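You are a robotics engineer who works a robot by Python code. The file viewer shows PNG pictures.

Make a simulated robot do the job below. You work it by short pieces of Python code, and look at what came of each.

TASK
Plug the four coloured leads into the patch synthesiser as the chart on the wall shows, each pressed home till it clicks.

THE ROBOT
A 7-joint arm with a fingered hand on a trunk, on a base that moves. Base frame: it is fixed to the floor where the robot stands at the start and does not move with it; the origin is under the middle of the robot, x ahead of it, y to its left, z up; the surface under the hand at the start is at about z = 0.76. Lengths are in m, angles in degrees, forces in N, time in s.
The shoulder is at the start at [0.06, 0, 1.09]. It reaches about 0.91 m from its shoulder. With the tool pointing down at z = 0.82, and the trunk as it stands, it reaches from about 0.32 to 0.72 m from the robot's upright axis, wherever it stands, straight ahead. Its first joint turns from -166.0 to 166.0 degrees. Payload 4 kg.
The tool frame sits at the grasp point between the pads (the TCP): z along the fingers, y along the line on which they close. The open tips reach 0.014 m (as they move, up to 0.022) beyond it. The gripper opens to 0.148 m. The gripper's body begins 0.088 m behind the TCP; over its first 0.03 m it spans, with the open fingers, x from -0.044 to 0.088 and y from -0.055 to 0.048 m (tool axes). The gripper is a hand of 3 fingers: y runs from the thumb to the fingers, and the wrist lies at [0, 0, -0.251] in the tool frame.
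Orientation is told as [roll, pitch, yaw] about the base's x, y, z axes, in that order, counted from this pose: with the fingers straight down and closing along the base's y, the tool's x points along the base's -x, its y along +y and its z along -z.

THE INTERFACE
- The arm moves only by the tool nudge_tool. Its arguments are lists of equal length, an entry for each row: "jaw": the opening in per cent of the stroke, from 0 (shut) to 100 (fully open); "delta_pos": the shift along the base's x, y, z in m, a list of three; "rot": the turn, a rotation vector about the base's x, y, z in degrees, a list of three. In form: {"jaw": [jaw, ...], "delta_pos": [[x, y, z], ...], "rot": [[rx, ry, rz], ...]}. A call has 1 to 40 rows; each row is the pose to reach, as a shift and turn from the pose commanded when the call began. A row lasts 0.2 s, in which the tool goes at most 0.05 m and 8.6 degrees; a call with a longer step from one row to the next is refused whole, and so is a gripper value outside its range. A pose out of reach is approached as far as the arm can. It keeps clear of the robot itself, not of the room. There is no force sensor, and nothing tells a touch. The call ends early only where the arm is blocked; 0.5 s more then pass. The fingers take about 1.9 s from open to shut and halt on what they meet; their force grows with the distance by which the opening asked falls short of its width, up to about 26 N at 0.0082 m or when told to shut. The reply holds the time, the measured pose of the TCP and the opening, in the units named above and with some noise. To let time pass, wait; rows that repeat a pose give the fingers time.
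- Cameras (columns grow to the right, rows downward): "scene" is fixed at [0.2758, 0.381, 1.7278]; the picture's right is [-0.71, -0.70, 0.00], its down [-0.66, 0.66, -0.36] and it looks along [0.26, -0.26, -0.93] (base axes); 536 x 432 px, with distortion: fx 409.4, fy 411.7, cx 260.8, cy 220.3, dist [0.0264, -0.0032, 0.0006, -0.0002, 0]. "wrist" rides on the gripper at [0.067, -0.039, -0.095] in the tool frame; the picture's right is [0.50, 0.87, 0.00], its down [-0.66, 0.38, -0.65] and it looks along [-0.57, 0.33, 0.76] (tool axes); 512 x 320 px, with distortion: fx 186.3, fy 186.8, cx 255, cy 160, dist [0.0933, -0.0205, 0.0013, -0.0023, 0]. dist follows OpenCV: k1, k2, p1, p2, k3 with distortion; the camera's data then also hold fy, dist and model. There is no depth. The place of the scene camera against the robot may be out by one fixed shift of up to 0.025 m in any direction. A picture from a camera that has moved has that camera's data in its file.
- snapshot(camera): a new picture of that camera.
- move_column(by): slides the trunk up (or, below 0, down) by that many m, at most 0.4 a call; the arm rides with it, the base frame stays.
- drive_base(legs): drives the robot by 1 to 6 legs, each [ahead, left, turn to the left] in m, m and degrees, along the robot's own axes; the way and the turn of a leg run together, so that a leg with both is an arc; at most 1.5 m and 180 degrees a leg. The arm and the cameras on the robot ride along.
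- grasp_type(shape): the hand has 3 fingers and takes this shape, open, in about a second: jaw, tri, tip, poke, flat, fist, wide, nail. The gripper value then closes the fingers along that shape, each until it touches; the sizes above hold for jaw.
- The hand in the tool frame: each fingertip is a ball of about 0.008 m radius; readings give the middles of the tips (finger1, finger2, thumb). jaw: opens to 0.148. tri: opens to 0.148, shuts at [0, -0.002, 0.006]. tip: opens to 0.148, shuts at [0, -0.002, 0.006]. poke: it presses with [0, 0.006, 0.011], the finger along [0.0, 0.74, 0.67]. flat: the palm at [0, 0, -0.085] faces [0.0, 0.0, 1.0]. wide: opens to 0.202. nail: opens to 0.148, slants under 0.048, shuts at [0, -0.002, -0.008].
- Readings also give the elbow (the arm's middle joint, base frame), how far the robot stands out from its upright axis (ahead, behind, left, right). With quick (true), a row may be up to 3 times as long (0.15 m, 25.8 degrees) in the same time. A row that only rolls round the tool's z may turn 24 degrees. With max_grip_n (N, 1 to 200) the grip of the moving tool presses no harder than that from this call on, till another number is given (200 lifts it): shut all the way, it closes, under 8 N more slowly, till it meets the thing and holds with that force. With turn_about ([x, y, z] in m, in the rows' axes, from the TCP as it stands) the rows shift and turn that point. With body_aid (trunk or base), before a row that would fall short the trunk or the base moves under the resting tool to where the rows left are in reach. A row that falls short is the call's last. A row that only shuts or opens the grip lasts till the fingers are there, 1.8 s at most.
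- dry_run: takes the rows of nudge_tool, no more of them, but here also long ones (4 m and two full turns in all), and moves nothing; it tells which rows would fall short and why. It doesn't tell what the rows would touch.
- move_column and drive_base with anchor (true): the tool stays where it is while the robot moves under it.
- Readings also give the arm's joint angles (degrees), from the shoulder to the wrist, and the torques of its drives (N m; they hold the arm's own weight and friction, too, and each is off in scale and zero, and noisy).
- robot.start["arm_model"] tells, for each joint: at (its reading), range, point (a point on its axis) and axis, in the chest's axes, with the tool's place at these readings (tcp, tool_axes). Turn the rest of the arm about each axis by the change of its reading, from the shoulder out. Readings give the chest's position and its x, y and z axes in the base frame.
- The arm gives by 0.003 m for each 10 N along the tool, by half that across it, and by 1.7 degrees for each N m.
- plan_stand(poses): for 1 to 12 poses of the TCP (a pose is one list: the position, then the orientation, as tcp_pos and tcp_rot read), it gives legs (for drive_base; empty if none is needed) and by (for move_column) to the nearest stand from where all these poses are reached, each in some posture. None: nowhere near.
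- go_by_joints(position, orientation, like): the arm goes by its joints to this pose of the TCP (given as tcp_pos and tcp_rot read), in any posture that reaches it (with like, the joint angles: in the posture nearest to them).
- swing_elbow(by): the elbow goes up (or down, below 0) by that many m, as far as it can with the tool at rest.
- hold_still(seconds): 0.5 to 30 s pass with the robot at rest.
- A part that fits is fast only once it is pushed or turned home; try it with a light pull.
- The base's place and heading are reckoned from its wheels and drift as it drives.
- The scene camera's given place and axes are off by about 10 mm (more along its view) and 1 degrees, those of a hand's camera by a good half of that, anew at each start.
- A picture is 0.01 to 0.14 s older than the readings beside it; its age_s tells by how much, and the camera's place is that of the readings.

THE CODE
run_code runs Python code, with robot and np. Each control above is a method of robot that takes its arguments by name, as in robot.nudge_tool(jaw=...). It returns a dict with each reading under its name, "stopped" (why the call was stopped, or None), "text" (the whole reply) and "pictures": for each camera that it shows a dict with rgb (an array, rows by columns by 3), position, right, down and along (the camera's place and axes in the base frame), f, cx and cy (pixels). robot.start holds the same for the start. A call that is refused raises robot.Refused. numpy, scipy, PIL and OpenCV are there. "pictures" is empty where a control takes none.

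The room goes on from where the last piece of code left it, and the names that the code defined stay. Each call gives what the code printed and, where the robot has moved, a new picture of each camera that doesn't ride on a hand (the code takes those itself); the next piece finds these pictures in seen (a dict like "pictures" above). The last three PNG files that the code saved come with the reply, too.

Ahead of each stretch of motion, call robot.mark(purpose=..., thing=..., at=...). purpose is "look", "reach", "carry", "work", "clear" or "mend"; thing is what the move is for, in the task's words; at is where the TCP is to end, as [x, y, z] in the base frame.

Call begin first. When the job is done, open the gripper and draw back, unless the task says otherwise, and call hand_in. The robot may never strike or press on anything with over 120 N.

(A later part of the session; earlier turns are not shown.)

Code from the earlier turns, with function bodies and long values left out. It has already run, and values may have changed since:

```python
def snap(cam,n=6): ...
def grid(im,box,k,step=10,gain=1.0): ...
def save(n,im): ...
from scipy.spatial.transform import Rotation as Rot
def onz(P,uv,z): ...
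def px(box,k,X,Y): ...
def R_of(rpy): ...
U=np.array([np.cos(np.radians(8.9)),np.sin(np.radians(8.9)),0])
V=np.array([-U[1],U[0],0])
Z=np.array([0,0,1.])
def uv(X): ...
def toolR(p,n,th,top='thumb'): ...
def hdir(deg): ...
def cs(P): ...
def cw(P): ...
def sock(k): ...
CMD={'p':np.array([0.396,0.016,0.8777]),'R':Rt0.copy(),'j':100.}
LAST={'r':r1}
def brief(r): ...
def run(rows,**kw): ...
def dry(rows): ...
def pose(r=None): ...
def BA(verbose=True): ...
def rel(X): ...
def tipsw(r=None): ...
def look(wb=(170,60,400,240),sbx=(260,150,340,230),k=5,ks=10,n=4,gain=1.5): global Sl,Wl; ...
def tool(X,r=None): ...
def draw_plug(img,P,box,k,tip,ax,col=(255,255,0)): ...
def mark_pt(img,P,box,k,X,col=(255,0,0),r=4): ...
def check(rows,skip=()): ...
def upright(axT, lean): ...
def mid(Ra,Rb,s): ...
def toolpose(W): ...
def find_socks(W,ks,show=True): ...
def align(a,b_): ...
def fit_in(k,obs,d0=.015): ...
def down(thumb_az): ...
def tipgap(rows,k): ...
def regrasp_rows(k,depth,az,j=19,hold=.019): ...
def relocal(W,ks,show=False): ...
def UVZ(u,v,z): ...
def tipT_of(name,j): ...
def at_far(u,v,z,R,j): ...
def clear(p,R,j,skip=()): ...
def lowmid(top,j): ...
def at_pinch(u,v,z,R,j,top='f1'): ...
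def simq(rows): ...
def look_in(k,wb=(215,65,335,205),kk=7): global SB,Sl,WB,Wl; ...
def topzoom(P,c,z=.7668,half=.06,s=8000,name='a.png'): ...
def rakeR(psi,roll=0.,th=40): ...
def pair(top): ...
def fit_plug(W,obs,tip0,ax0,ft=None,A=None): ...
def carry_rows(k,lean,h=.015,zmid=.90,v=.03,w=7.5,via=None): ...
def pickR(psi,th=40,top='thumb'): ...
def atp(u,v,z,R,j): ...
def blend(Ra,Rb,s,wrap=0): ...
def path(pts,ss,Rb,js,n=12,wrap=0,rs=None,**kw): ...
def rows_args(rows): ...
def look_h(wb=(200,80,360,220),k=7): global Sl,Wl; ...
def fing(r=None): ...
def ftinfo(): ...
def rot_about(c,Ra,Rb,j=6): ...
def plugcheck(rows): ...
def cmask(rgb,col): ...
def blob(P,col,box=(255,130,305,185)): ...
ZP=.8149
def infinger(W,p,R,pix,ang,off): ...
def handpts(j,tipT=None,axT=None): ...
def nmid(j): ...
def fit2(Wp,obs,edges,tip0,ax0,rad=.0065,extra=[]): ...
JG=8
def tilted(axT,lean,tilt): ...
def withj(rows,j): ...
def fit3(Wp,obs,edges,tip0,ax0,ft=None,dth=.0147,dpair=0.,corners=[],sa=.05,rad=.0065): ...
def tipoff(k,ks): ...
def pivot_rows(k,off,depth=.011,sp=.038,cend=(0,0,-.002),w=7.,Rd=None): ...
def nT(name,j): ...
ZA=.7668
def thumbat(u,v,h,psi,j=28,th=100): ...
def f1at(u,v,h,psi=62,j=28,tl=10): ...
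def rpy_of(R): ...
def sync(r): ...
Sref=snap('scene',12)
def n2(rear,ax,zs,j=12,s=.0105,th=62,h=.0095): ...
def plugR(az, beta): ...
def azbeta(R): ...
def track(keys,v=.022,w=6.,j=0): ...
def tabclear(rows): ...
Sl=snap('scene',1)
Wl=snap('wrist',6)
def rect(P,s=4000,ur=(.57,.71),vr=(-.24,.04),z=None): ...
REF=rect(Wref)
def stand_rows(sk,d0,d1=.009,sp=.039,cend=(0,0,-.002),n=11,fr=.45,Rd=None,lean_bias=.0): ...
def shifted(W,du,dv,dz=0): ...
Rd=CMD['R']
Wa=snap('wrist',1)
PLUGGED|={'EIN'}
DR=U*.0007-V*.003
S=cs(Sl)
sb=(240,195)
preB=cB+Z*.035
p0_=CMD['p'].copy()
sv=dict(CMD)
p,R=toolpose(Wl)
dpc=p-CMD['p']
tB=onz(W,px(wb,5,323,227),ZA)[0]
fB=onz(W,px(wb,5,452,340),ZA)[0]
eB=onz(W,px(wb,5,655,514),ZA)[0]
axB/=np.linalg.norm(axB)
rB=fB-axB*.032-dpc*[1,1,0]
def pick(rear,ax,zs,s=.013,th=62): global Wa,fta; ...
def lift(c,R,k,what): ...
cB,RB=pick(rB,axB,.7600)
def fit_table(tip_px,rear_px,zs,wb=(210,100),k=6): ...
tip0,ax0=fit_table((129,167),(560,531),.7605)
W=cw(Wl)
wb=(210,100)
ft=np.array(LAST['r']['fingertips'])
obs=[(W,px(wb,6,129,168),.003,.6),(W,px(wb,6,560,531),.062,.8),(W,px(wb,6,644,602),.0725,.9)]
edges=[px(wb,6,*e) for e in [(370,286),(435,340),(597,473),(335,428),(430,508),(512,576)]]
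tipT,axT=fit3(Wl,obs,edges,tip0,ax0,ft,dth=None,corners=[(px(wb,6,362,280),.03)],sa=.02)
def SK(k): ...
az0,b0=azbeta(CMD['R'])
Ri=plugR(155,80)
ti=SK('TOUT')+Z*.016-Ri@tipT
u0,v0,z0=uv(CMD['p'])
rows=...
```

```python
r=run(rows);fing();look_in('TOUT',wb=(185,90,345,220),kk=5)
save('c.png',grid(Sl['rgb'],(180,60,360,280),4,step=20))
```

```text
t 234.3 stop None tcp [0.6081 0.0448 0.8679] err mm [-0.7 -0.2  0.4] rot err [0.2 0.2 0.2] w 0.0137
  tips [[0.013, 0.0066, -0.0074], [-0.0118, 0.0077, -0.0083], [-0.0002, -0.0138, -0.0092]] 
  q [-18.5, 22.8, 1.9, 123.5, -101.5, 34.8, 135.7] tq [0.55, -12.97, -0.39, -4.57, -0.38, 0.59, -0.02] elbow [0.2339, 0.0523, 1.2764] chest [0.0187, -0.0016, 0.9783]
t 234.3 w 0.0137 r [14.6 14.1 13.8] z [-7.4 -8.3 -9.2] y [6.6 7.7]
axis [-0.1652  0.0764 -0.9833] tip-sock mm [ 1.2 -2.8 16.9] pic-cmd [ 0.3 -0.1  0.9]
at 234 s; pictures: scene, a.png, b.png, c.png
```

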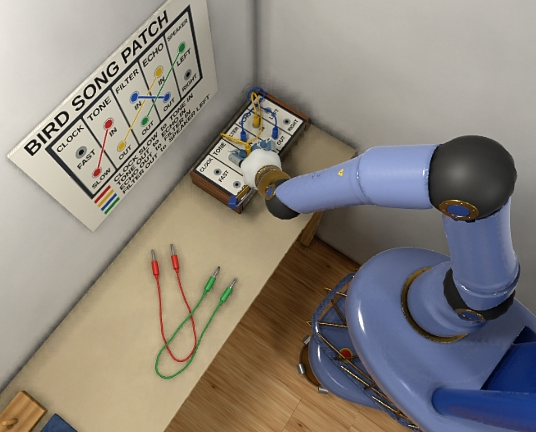

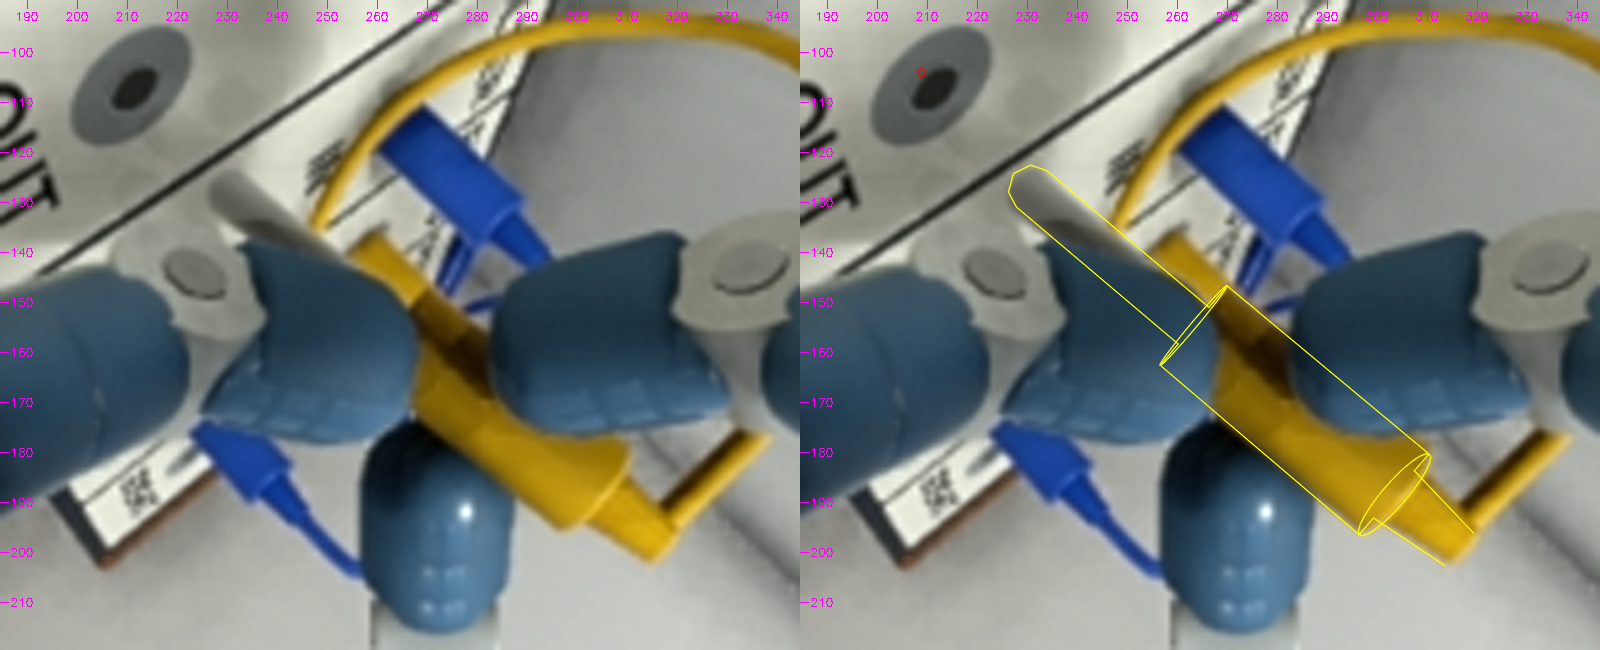

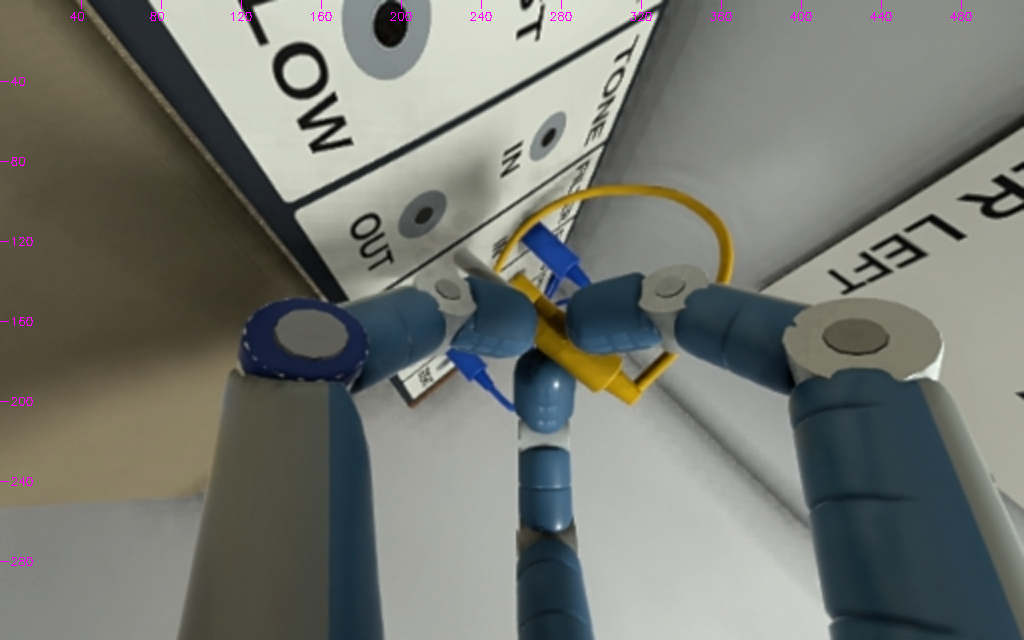

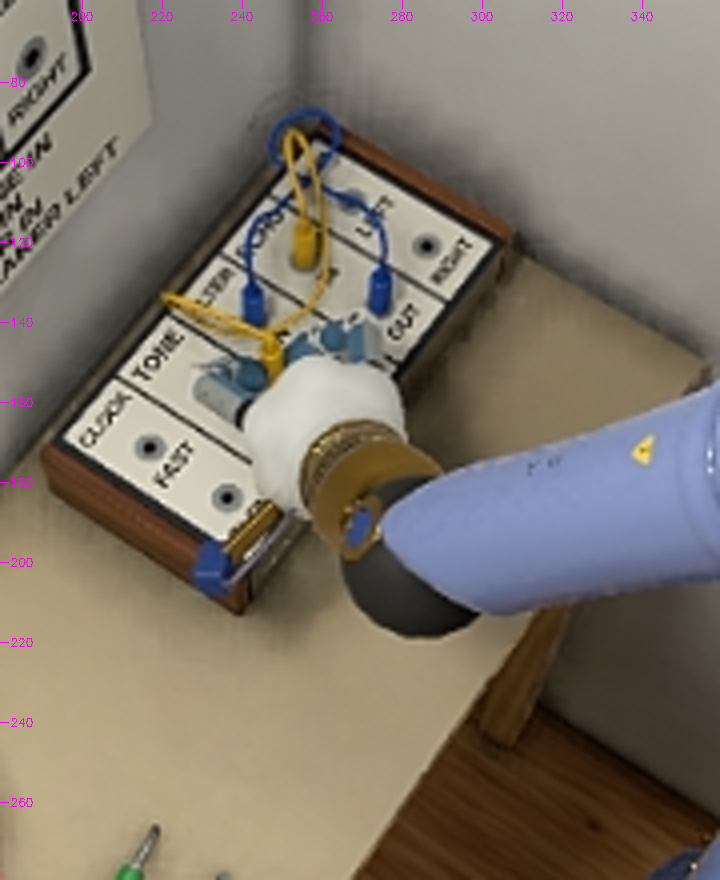

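```python
off=tipoff('TOUT',['TOUT','TIN','SLOW']);sk=CMD['p']+CMD['R']@tipT-off
def enter(sk,az,beta,depth,bias=np.zeros(3)):
    Ri=plugR(az,beta);a=Ri@axT;ballT=tipT-axT*.003;rows=[]
    h0=(CMD['p']+CMD['R']@tipT-sk)[2]
    hs=[h for h in (.016,.009,.004,.001) if h<h0-.004]+list(-np.linspace(.002,depth,3 if depth>.005 else 2))
    for i,h in enumerate(hs):
        R=mid(CMD['R'],Ri,min(1,(i+1)/2));ball=sk+bias+Z*(h+.003)+(a*[1,1,0]/-a[2])*max(0,-(h+.003))*.7
        rows.append((ball-R@ballT,R,0))
    return rows
rows=enter(sk,155,82,.0075);check(withj(rows,JG))
robot.mark(purpose='carry',thing='second plug of the yellow lead, into TONE OUT',at=[float(x) for x in rows[-1][0]])
r=run(rows);fing();look_in('TOUT',wb=(200,100,345,220),kk=6)
off=tipoff('TOUT',['TIN','SLOW'])
```

```text
TOUT off mm 1.6 -4.4 dia 7.0
TIN off mm 2.3 -4.2 dia 7.2
SLOW off mm 1.6 -3.7 dia 7.4
cam shift mm [-1.5  2.8 -1. ] [ 0.01 -0.01 -0.01] res 0.15
tip-sock mm [-0.3 -0.  15.9] axis [-0.1652  0.0764 -0.9833]
rows 6 {'table': (53, 5, 15), 'back': (116, 0, 1), 'right': (187, 0, 9), 'box': (1, 5, 14), 'FIN': (57, 3, 6), 'EOUT': (65, 5, 7), 'EIN': (91, 4, 7)}
t 235.9 stop None tcp [0.6075 0.0454 0.8464] err mm [ 0.3 -0.6  2.1] rot err [ 0.1 -0.   0.2] w 0.0136
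  tips [[0.0111, 0.0072, -0.008], [-0.0126, 0.0068, -0.0084], [-0.0002, -0.0138, -0.0092]] 
  q [-17.5, 26.7, 4.2, 125.1, -110.0, 39.6, 145.6] tq [0.14, -12.38, -0.68, -4.06, -0.41, 0.81, -0.01] elbow [0.2532, 0.0579, 1.2651] chest [0.0186, -0.0015, 0.978]
t 235.9 w 0.0136 r [13.2 14.3 13.8] z [-8.  -8.4 -9.2] y [7.2 6.8]
axis [-0.1272  0.059  -0.9901] tip-sock mm [ 1.2 -3.6 -6.8] pic-cmd [ 0.5 -1.1  0.6]
TIN off mm 0.1 -3.7 dia 7.1
SLOW off mm 0.7 -4.3 dia 7.2
cam shift mm [-1.3  4.  -0.2] [-0.03 -0.06  0.  ] res 0.21
tip-sock mm [-0.   0.4 -6.9] axis [-0.1272  0.059  -0.9901]
at 236 s; pictures: scene, a.png, b.png
```

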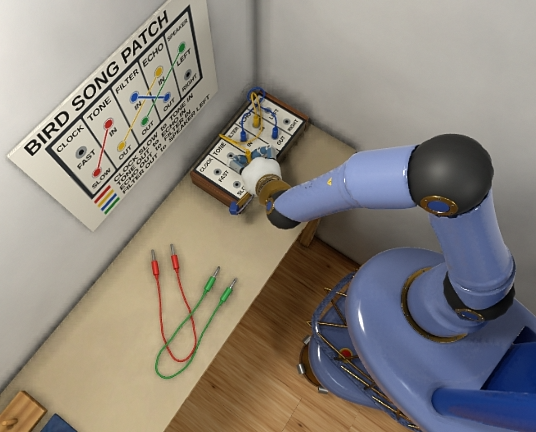

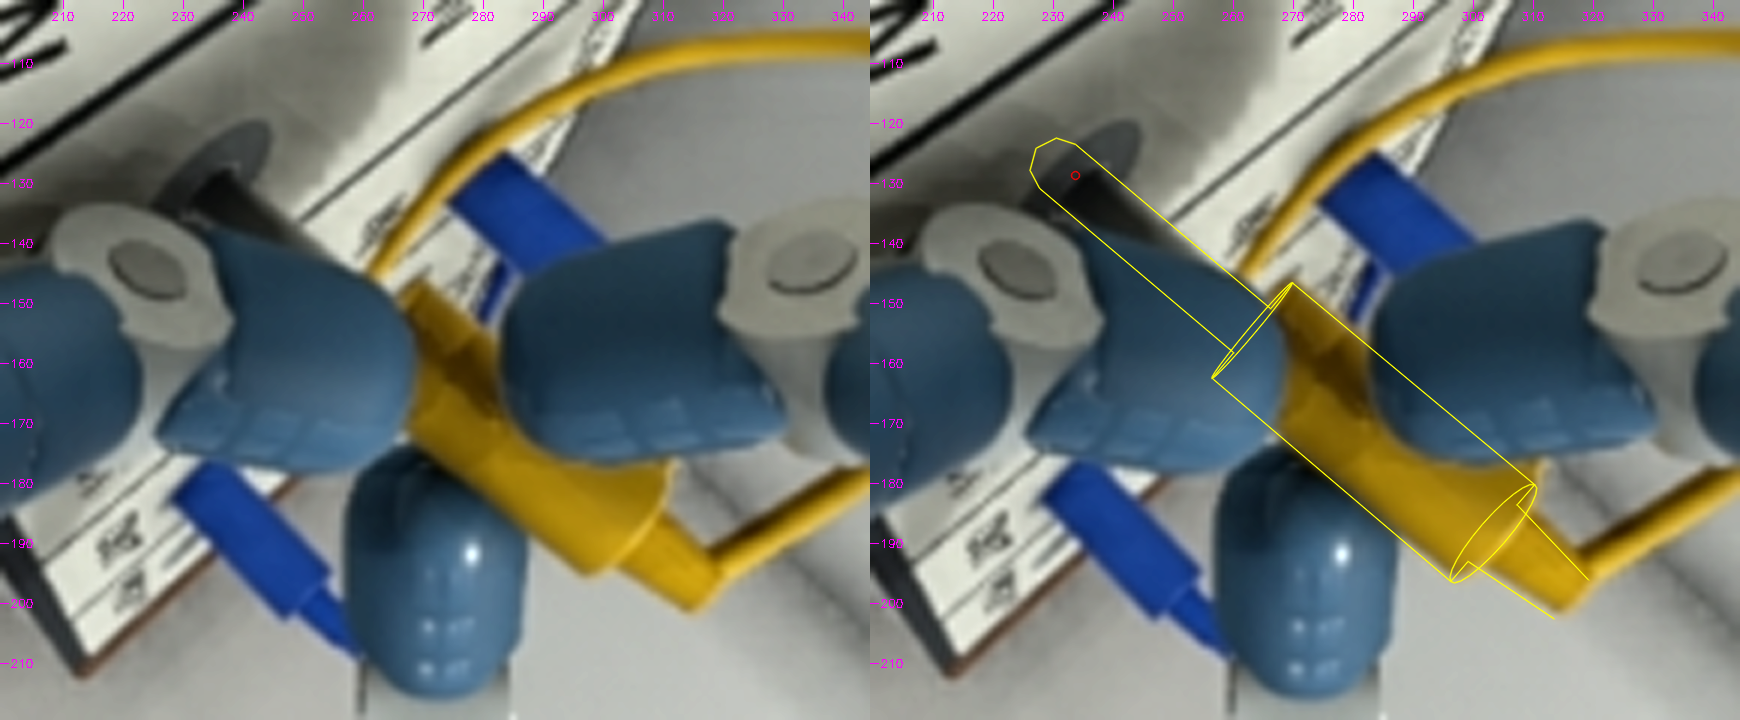

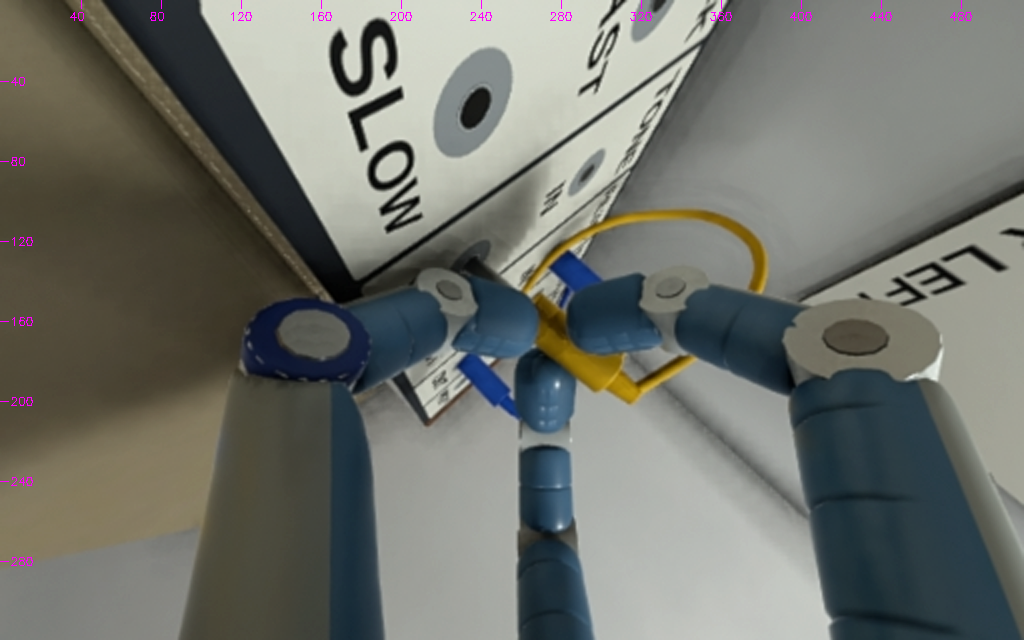

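```python
sk=CMD['p']+CMD['R']@tipT-off-(CMD['R']@axT*[1,1,0])*.004*0
rows=stand_rows(sk,.007,d1=.013,sp=.040,n=9,fr=.35,cend=(0,.0005,-.002))
check(withj(rows,JG));print(simq(rows))
robot.mark(purpose='work',thing='second plug of the yellow lead, pressed into TONE OUT',at=[float(x) for x in rows[-1][0]-Z*.018])
r=run(rows);fing();look(wb=(220,110,340,240),sbx=(190,70,330,220),k=7,ks=6,n=2,gain=1.3)
save('c.png',np.vstack([REF,rect(cw(Wl))]))
```

```text
rows 9 {'table': (57, 0, 15), 'back': (83, 8, 3), 'right': (164, 8, 9), 'box': (3, 0, 13), 'FIN': (47, 8, 8), 'EOUT': (37, 8, 9), 'EIN': (65, 8, 9)}
[ 2. 37. 11. 85. -8. 59. 36.]
t 238.0 stop None tcp [0.6006 0.049  0.8412] err mm [-0.3  0.3  1.8] rot err [ 0.5 -0.3 -0.1] w 0.0135
  tips [[0.0128, 0.0031, -0.009], [-0.0126, 0.0053, -0.0086], [-0.0002, -0.0134, -0.0102]] 
  q [14.8, 39.3, 30.4, 85.4, -20.9, 60.8, 45.4] tq [0.52, -14.45, 1.67, -4.99, -0.1, 0.07, -0.06] elbow [0.315, -0.045, 1.2177] chest [0.0187, -0.0016, 0.978]
t 238.0 w 0.0135 r [13.2 13.7 13.4] z [ -9.   -8.6 -10.2] y [3.1 5.3]
at 240 s; pictures: scene, a.png, b.png, c.png
```

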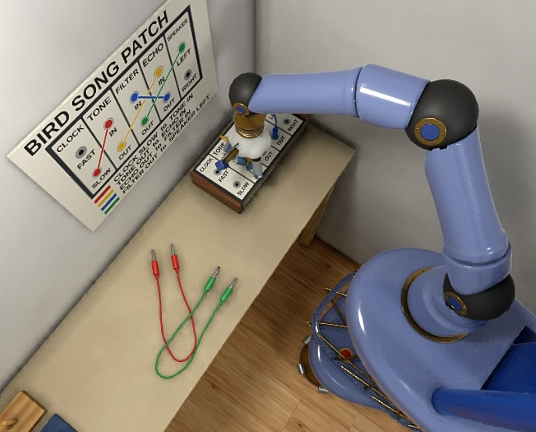

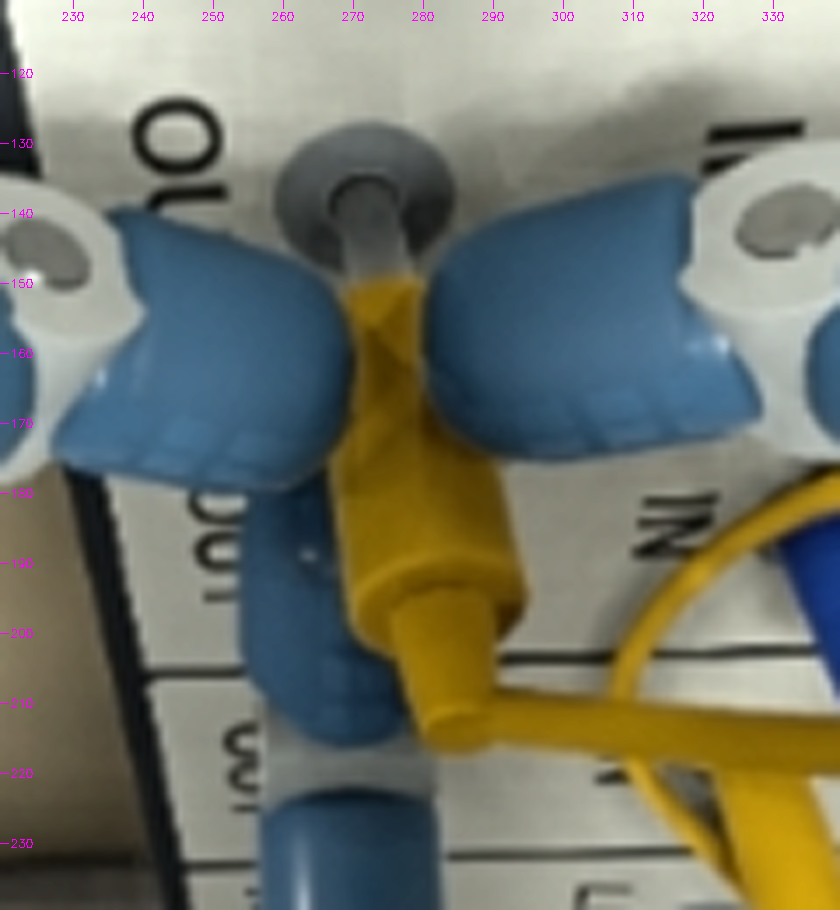

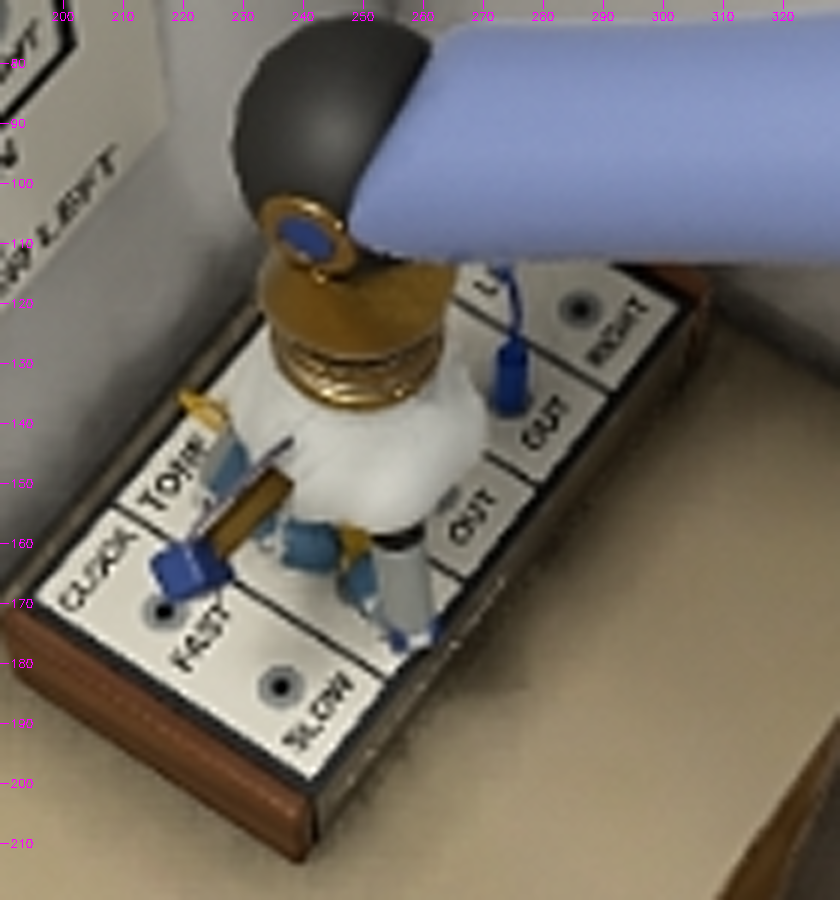

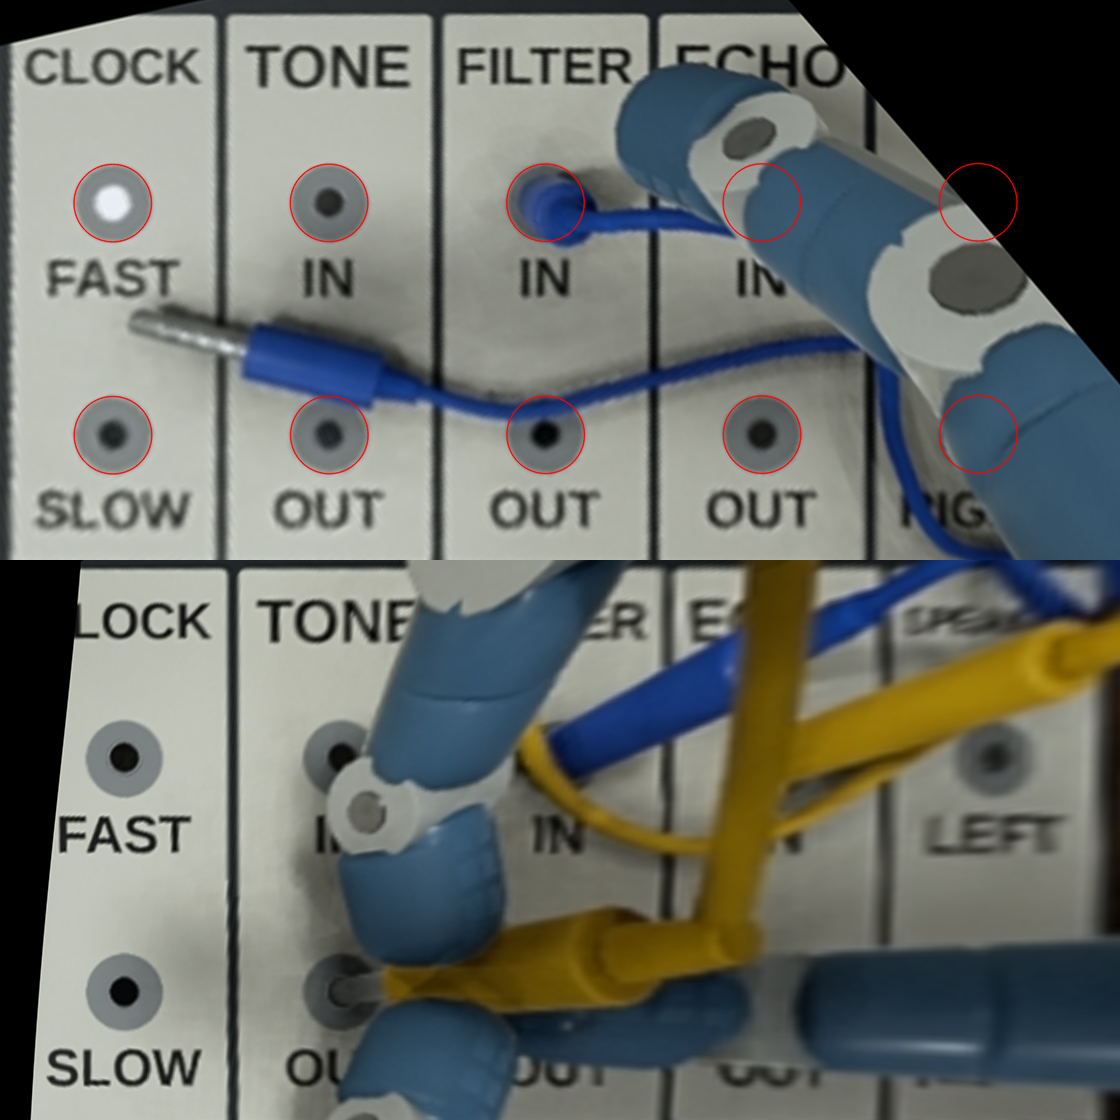

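```python
Rd=CMD['R'];pU=CMD['p'].copy()
r=run([(pU,Rd,0),(pU,Rd,0)]+[(pU-Z*d,Rd,0) for d in [.003,.008,.014,.019,.023,.026,.0285,.030]],max_grip_n=20);fing();print((tipsw()[:,2]-ZP).round(4))
look(wb=(220,110,340,240),sbx=(190,70,330,220),k=7,ks=6,n=2,gain=1.3)
```

```text
t 244.4 stop None tcp [0.6014 0.0482 0.8186] err mm [ 0.5 -0.5  9.2] rot err [ 0.3 -0.6 -0.2] w 0.013
  tips [[0.0136, 0.0036, -0.0101], [-0.0132, 0.0042, -0.0101], [0.0005, -0.0111, -0.0113]] 
  q [13.9, 41.0, 29.1, 86.7, -22.0, 57.6, 46.3] tq [0.25, -6.82, -0.74, -1.29, -0.45, -0.82, -0.02] elbow [0.3216, -0.0455, 1.2098] chest [0.0195, -0.0029, 0.978]
t 244.4 w 0.013 r [14.1 13.9 11.1] z [-10.1 -10.1 -11.3] y [3.6 4.2]
[0.0139 0.0137 0.0149]
at 244 s; pictures: scene, a.png, b.png
```

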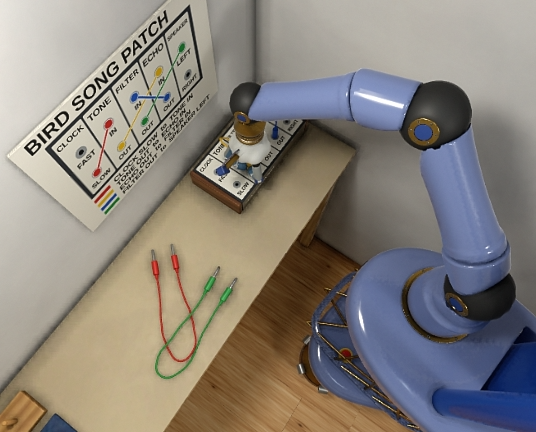

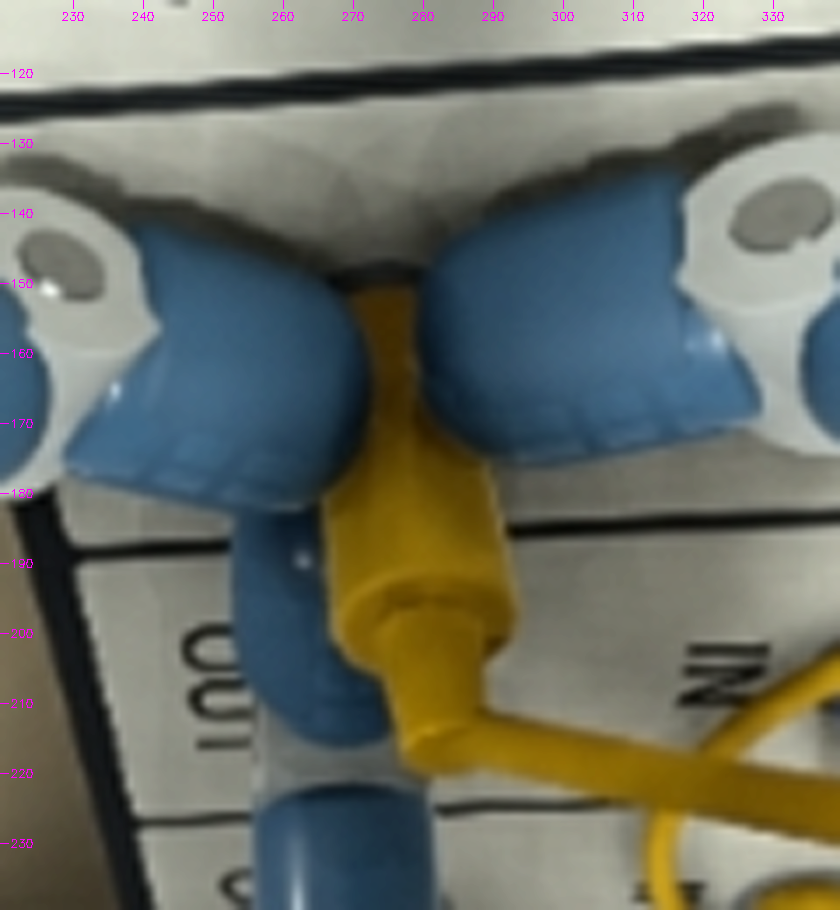

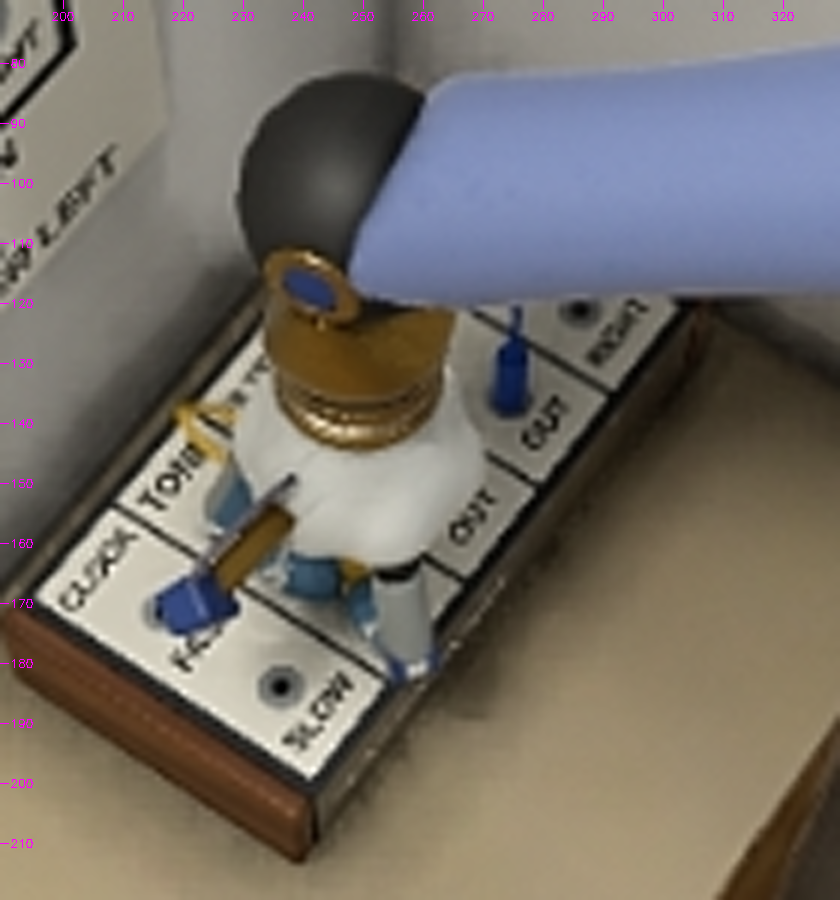

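```python
pH=CMD['p'].copy()
r=run([(pH+Z*.006,Rd,0),(pH+Z*.0125,Rd,0)]);fing()
Wl=snap('wrist',2);Sl=snap('scene',10)
save('a.png',grid(Wl['rgb'],(220,110,340,240),7,gain=1.3))
save('b.png',grid(Sl['rgb'],(130,230,260,390),6,step=10))
```

```text
t 245.1 stop None tcp [0.5996 0.049  0.8204] err mm [-1.3  0.3 -1.5] rot err [0.2 0.  0.1] w 0.0106
  tips [[0.0131, 0.0039, -0.0075], [-0.0114, 0.0032, -0.0076], [0.0005, -0.0111, -0.0113]] 
  q [14.1, 40.7, 29.2, 86.6, -21.7, 58.2, 46.0] tq [2.09, -18.95, 1.29, -7.52, -0.52, 0.29, -0.1] elbow [0.3187, -0.0456, 1.2069] chest [0.02, -0.002, 0.9784]
t 245.1 w 0.0106 r [13.7 11.8 11.1] z [ -7.5  -7.6 -11.3] y [3.9 3.2]
at 245 s; pictures: scene, a.png, b.png
```

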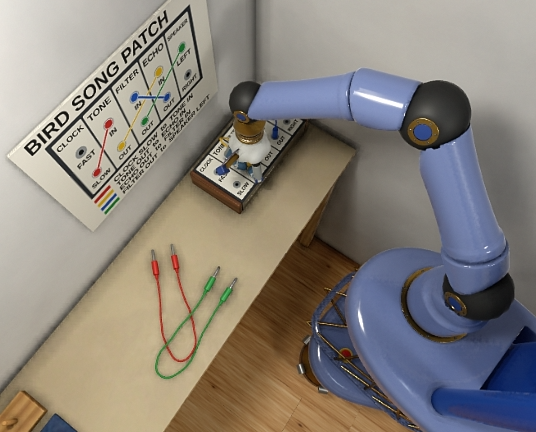

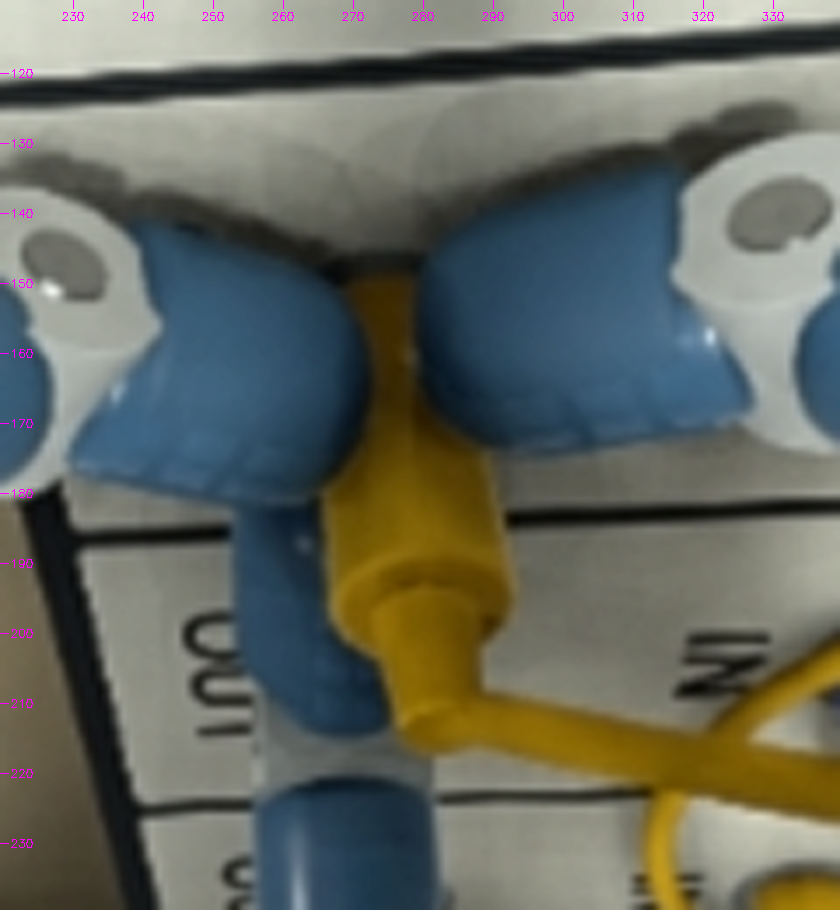

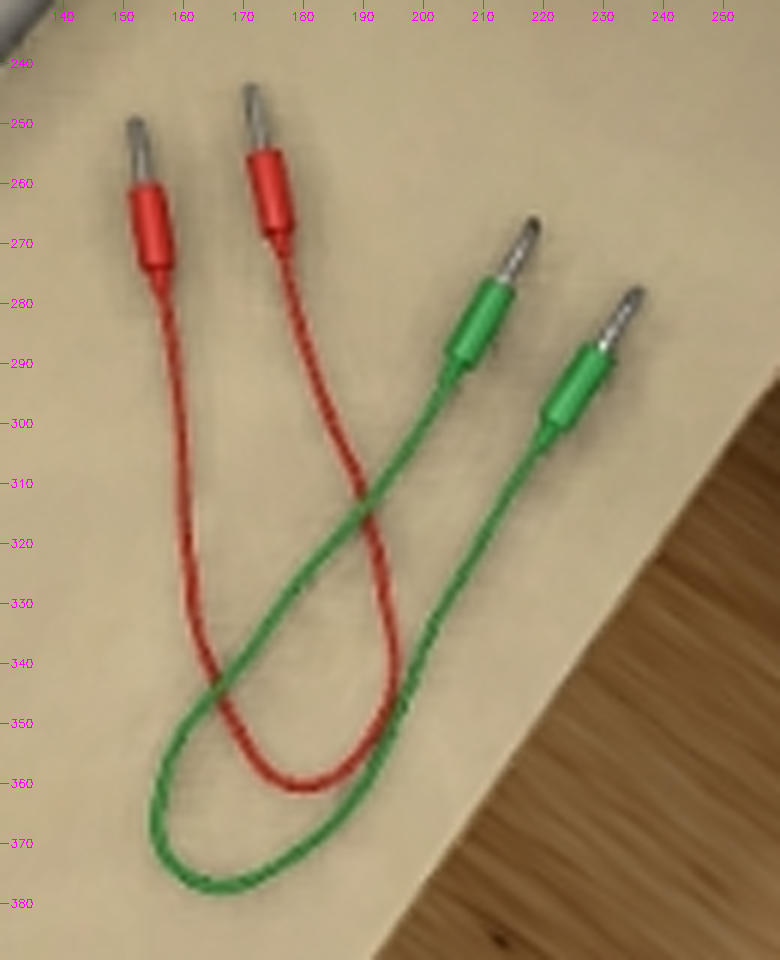

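```python
PLUGGED|={'TOUT'}
DR=U*.001-V*.0035
S=cs(Sl);sb=(130,230);PL={}
for nm,pts in dict(g1=[(534,226),(499,283),(458,362)],g2=[(637,295),(600,349),(553,423)],r1=[(136,125),(146,186),(158,270)],r2=[(251,92),(264,152),(279,236)]).items():
    t,f,r_=[onz(S,px(sb,6,*a),ZA)[0]+DR for a in pts];a=(t-r_)/np.linalg.norm(t-r_);PL[nm]=(r_,a)
    print(nm,'tip',uv(t).round(4),'rear',uv(r_).round(4),'len',round(np.linalg.norm(t-r_)*1000,1),'az',round(np.degrees(np.arctan2(a[1],a[0])),1))
for a in [(368,510),(220,690),(157,820),(220,887),(380,760)]: print(uv(onz(S,px(sb,6,*a),.7625)).round(3))
print([uv(onz(S,px(sb,6,*a),.7605)).round(4) for a in [(778,372),(375,957)]])
def plugdist(c,R,j,other):
    r_,a=other;H=handpts(j);X=c+H[:,:3]@R.T;out=[]
    for s0,s1,rad in [(0,.032,.0065),(.032,.06,.003),(-.01,0,.0035)]:
        s=np.clip((X-r_)@a,s0,s1);out.append((np.linalg.norm(X-r_-s[:,None]*a,axis=1)-H[:,3]-rad).min())
    return round(min(out)*1000,1)
for me,ot in [('g2','g1'),('g1','g2'),('r1','r2'),('r2','r1')]:
    c,R=n2(*PL[me],.7605,s=.013,h=.0078);print(me,[plugdist(c,R,j,PL[ot]) for j in (21,18,12)],simq([(c,R,21)]))
```

```text
g1 tip [0.5249 0.1884 0.7668] rear [0.5166 0.2474 0.7668] len 59.6 az -73.1
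g2 tip [0.4759 0.1872 0.7668] rear [0.4729 0.245  0.7668] len 57.9 az -78.2
r1 tip [0.678  0.2463 0.7668] rear [0.6333 0.2858 0.7668] len 59.7 az -32.5
r2 tip [0.6497 0.2098 0.7668] rear [0.6036 0.2486 0.7668] len 60.3 az -31.3
[[0.51  0.314 0.762]]
[[0.514 0.395 0.762]]
[[0.504 0.442 0.762]]
[[0.471 0.446 0.762]]
[[0.451 0.381 0.762]]
[array([[0.4138, 0.1826, 0.7605]]), array([[0.412 , 0.4331, 0.7605]])]
g2 [np.float64(-8.7), np.float64(-7.3), np.float64(-3.7)] [-37.  48.  21.  88. -38.  72. -27.]
g1 [np.float64(-9.7), np.float64(-7.7), np.float64(-3.6)] [-37.  52.  20.  80. -40.  73. -36.]
r1 [np.float64(-4.4), np.float64(-3.1), np.float64(0.2)] [-37.  60.  17.  61. -49.  63. -78.]
r2 [np.float64(-5.8), np.float64(-4.0), np.float64(-0.1)] [-33.  52.  19.  79. -53.  56. -72.]
at 245 s; pictures: none, as the robot has not moved
```

```python
def n2s(rear,ax,zs,skew=0,s=.013,th=62,h=.0078):
    a=Rot.from_rotvec(Z*np.radians(skew)).as_matrix()@(ax*[1,1,0]);R=toolR(a,Z,th);P=rear+ax*s;P=np.array([P[0],P[1],zs+h]);return P-R@nmid(12),R
for sk_ in (12,16,20,24):
    c,R=n2s(*PL['g2'],.7605,sk_);print(sk_,[plugdist(c,R,j,PL['g1']) for j in (21,19,12)],[plugdist(c,R,j,PL['g2']) for j in (21,19)])
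Wl=snap('wrist',4);save('a.png',grid(Wl['rgb'],(200,120,512,320),4,step=20,gain=1.3))
save('b.png',grid(Sref['rgb'],(220,60,320,170),8,step=10))
```

```text
12 [np.float64(-3.4), np.float64(-2.3), np.float64(1.1)] [np.float64(4.8), np.float64(3.7)]
16 [np.float64(-1.3), np.float64(-0.5), np.float64(3.2)] [np.float64(4.3), np.float64(3.2)]
20 [np.float64(1.2), np.float64(1.8), np.float64(4.7)] [np.float64(3.7), np.float64(2.7)]
24 [np.float64(3.9), np.float64(4.3), np.float64(6.6)] [np.float64(2.9), np.float64(2.0)]
at 245 s; pictures: a.png, b.png
```

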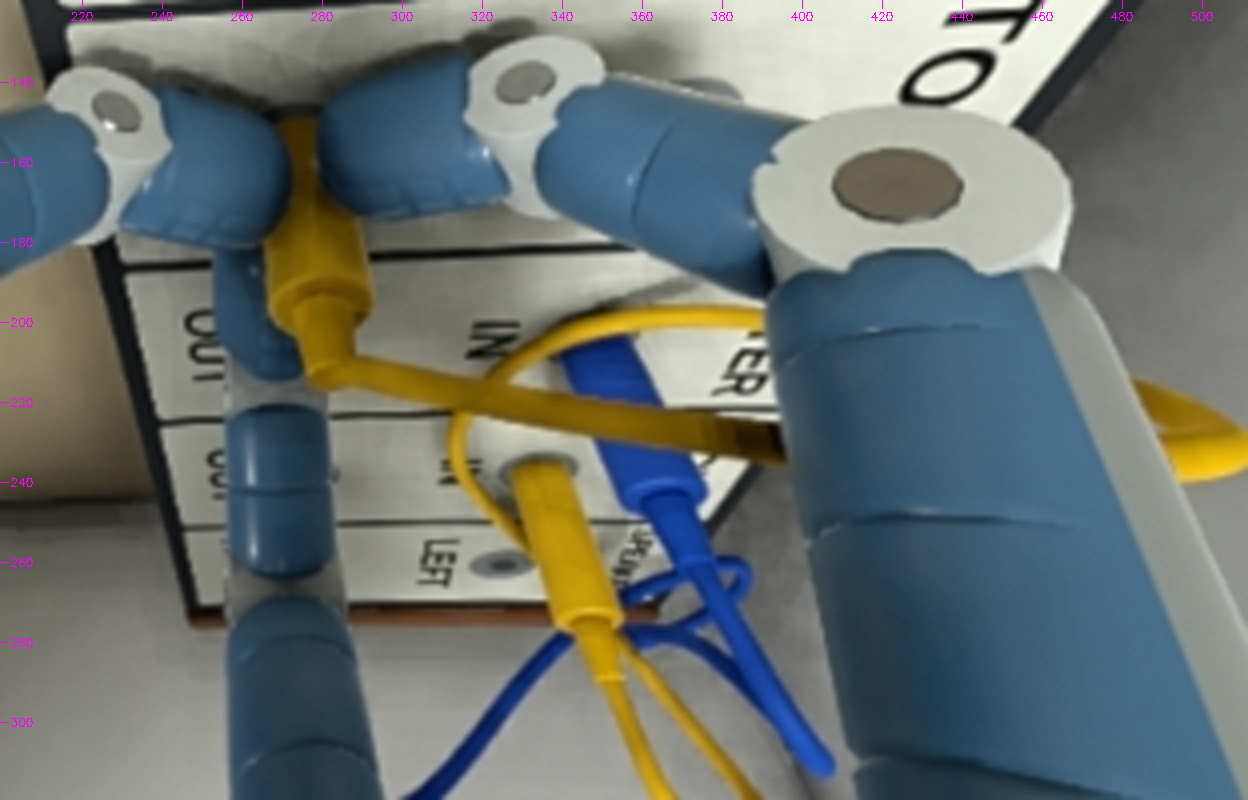

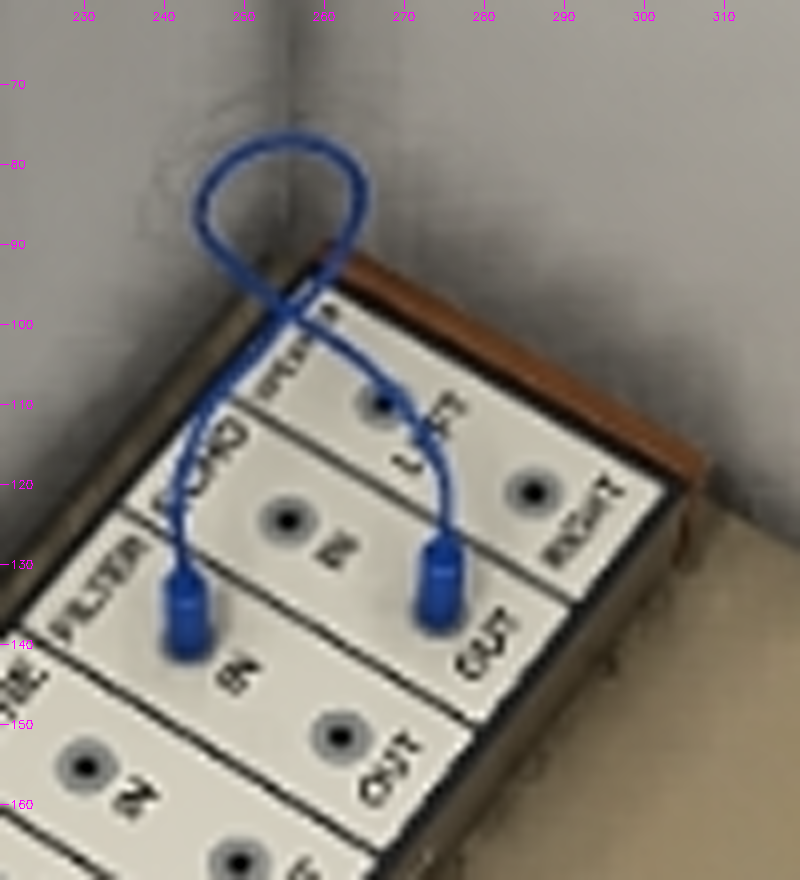

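```python
cG,RG=n2s(*PL['g2'],.7605,22);preG=cG+Z*.035
p0_=CMD['p'].copy()
rows=[(p0_-Z*.001,Rd,9),(p0_-Z*.0005,Rd,22)]
sv=dict(CMD);CMD['j']=22
rows+=path([p0_+Z*.048,p0_+Z*.082-U*.02+V*.025,preG*.55+p0_*.45+Z*.085,preG+Z*.025,preG],[.15,.28,.6,.9,1],RG,[23,22,21,21,21],n=24,rs=[.07,.2,.6,.96,1],v=.03,w=8.2)
CMD.update(sv)
check(rows[2:]);print([round(clear(p,R,j)['TOUT'][0]*1000) for p,R,j in rows]);print(simq(rows))
robot.mark(purpose='reach',thing='first plug of the green lead',at=[float(x) for x in cG])
r=run(rows,max_grip_n=5);fing()
look(wb=(190,70,390,230),sbx=(180,60,330,230),k=5,ks=6,gain=1.3)
save('c.png',grid(Wl['rgb'],(0,0,512,320),2,step=40,gain=1.2))
```

```text
rows 21 {'table': (33, 20, 0), 'back': (82, 0, 3), 'right': (161, 0, 9), 'box': (17, 0, 12), 'FIN': (43, 1, 7), 'TOUT': (9, 0, 0), 'EOUT': (31, 0, 9), 'EIN': (60, 0, 9)}
[-1, 9, 9, 10, 22, 34, 40, 44, 51, 62, 75, 92, 112, 132, 149, 165, 183, 203, 221, 235, 242, 242, 242]
[-51.  38.   3.  97. -33.  60. -50.]
t 251.0 stop None tcp [0.4376 0.2939 0.801 ] err mm [-0.5  0.5  0.4] rot err [-0.3 -0.1 -0.1] w 0.0311
  tips [[0.0196, 0.0111, -0.0084], [-0.0202, 0.0124, -0.0081], [-0.0002, -0.0241, -0.008]] 
  q [-19.4, 48.6, 49.4, 96.8, -60.9, 79.1, -31.6] tq [-0.11, -15.21, 3.67, -4.28, -0.33, 0.36, -0.06] elbow [0.3255, 0.1163, 1.1826] chest [0.0195, -0.0023, 0.9788]
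t 251.0 w 0.0311 r [22.5 23.7 24.1] z [-8.4 -8.1 -8. ] y [11.1 12.4]
at 251 s; pictures: scene, a.png, b.png, c.png
```

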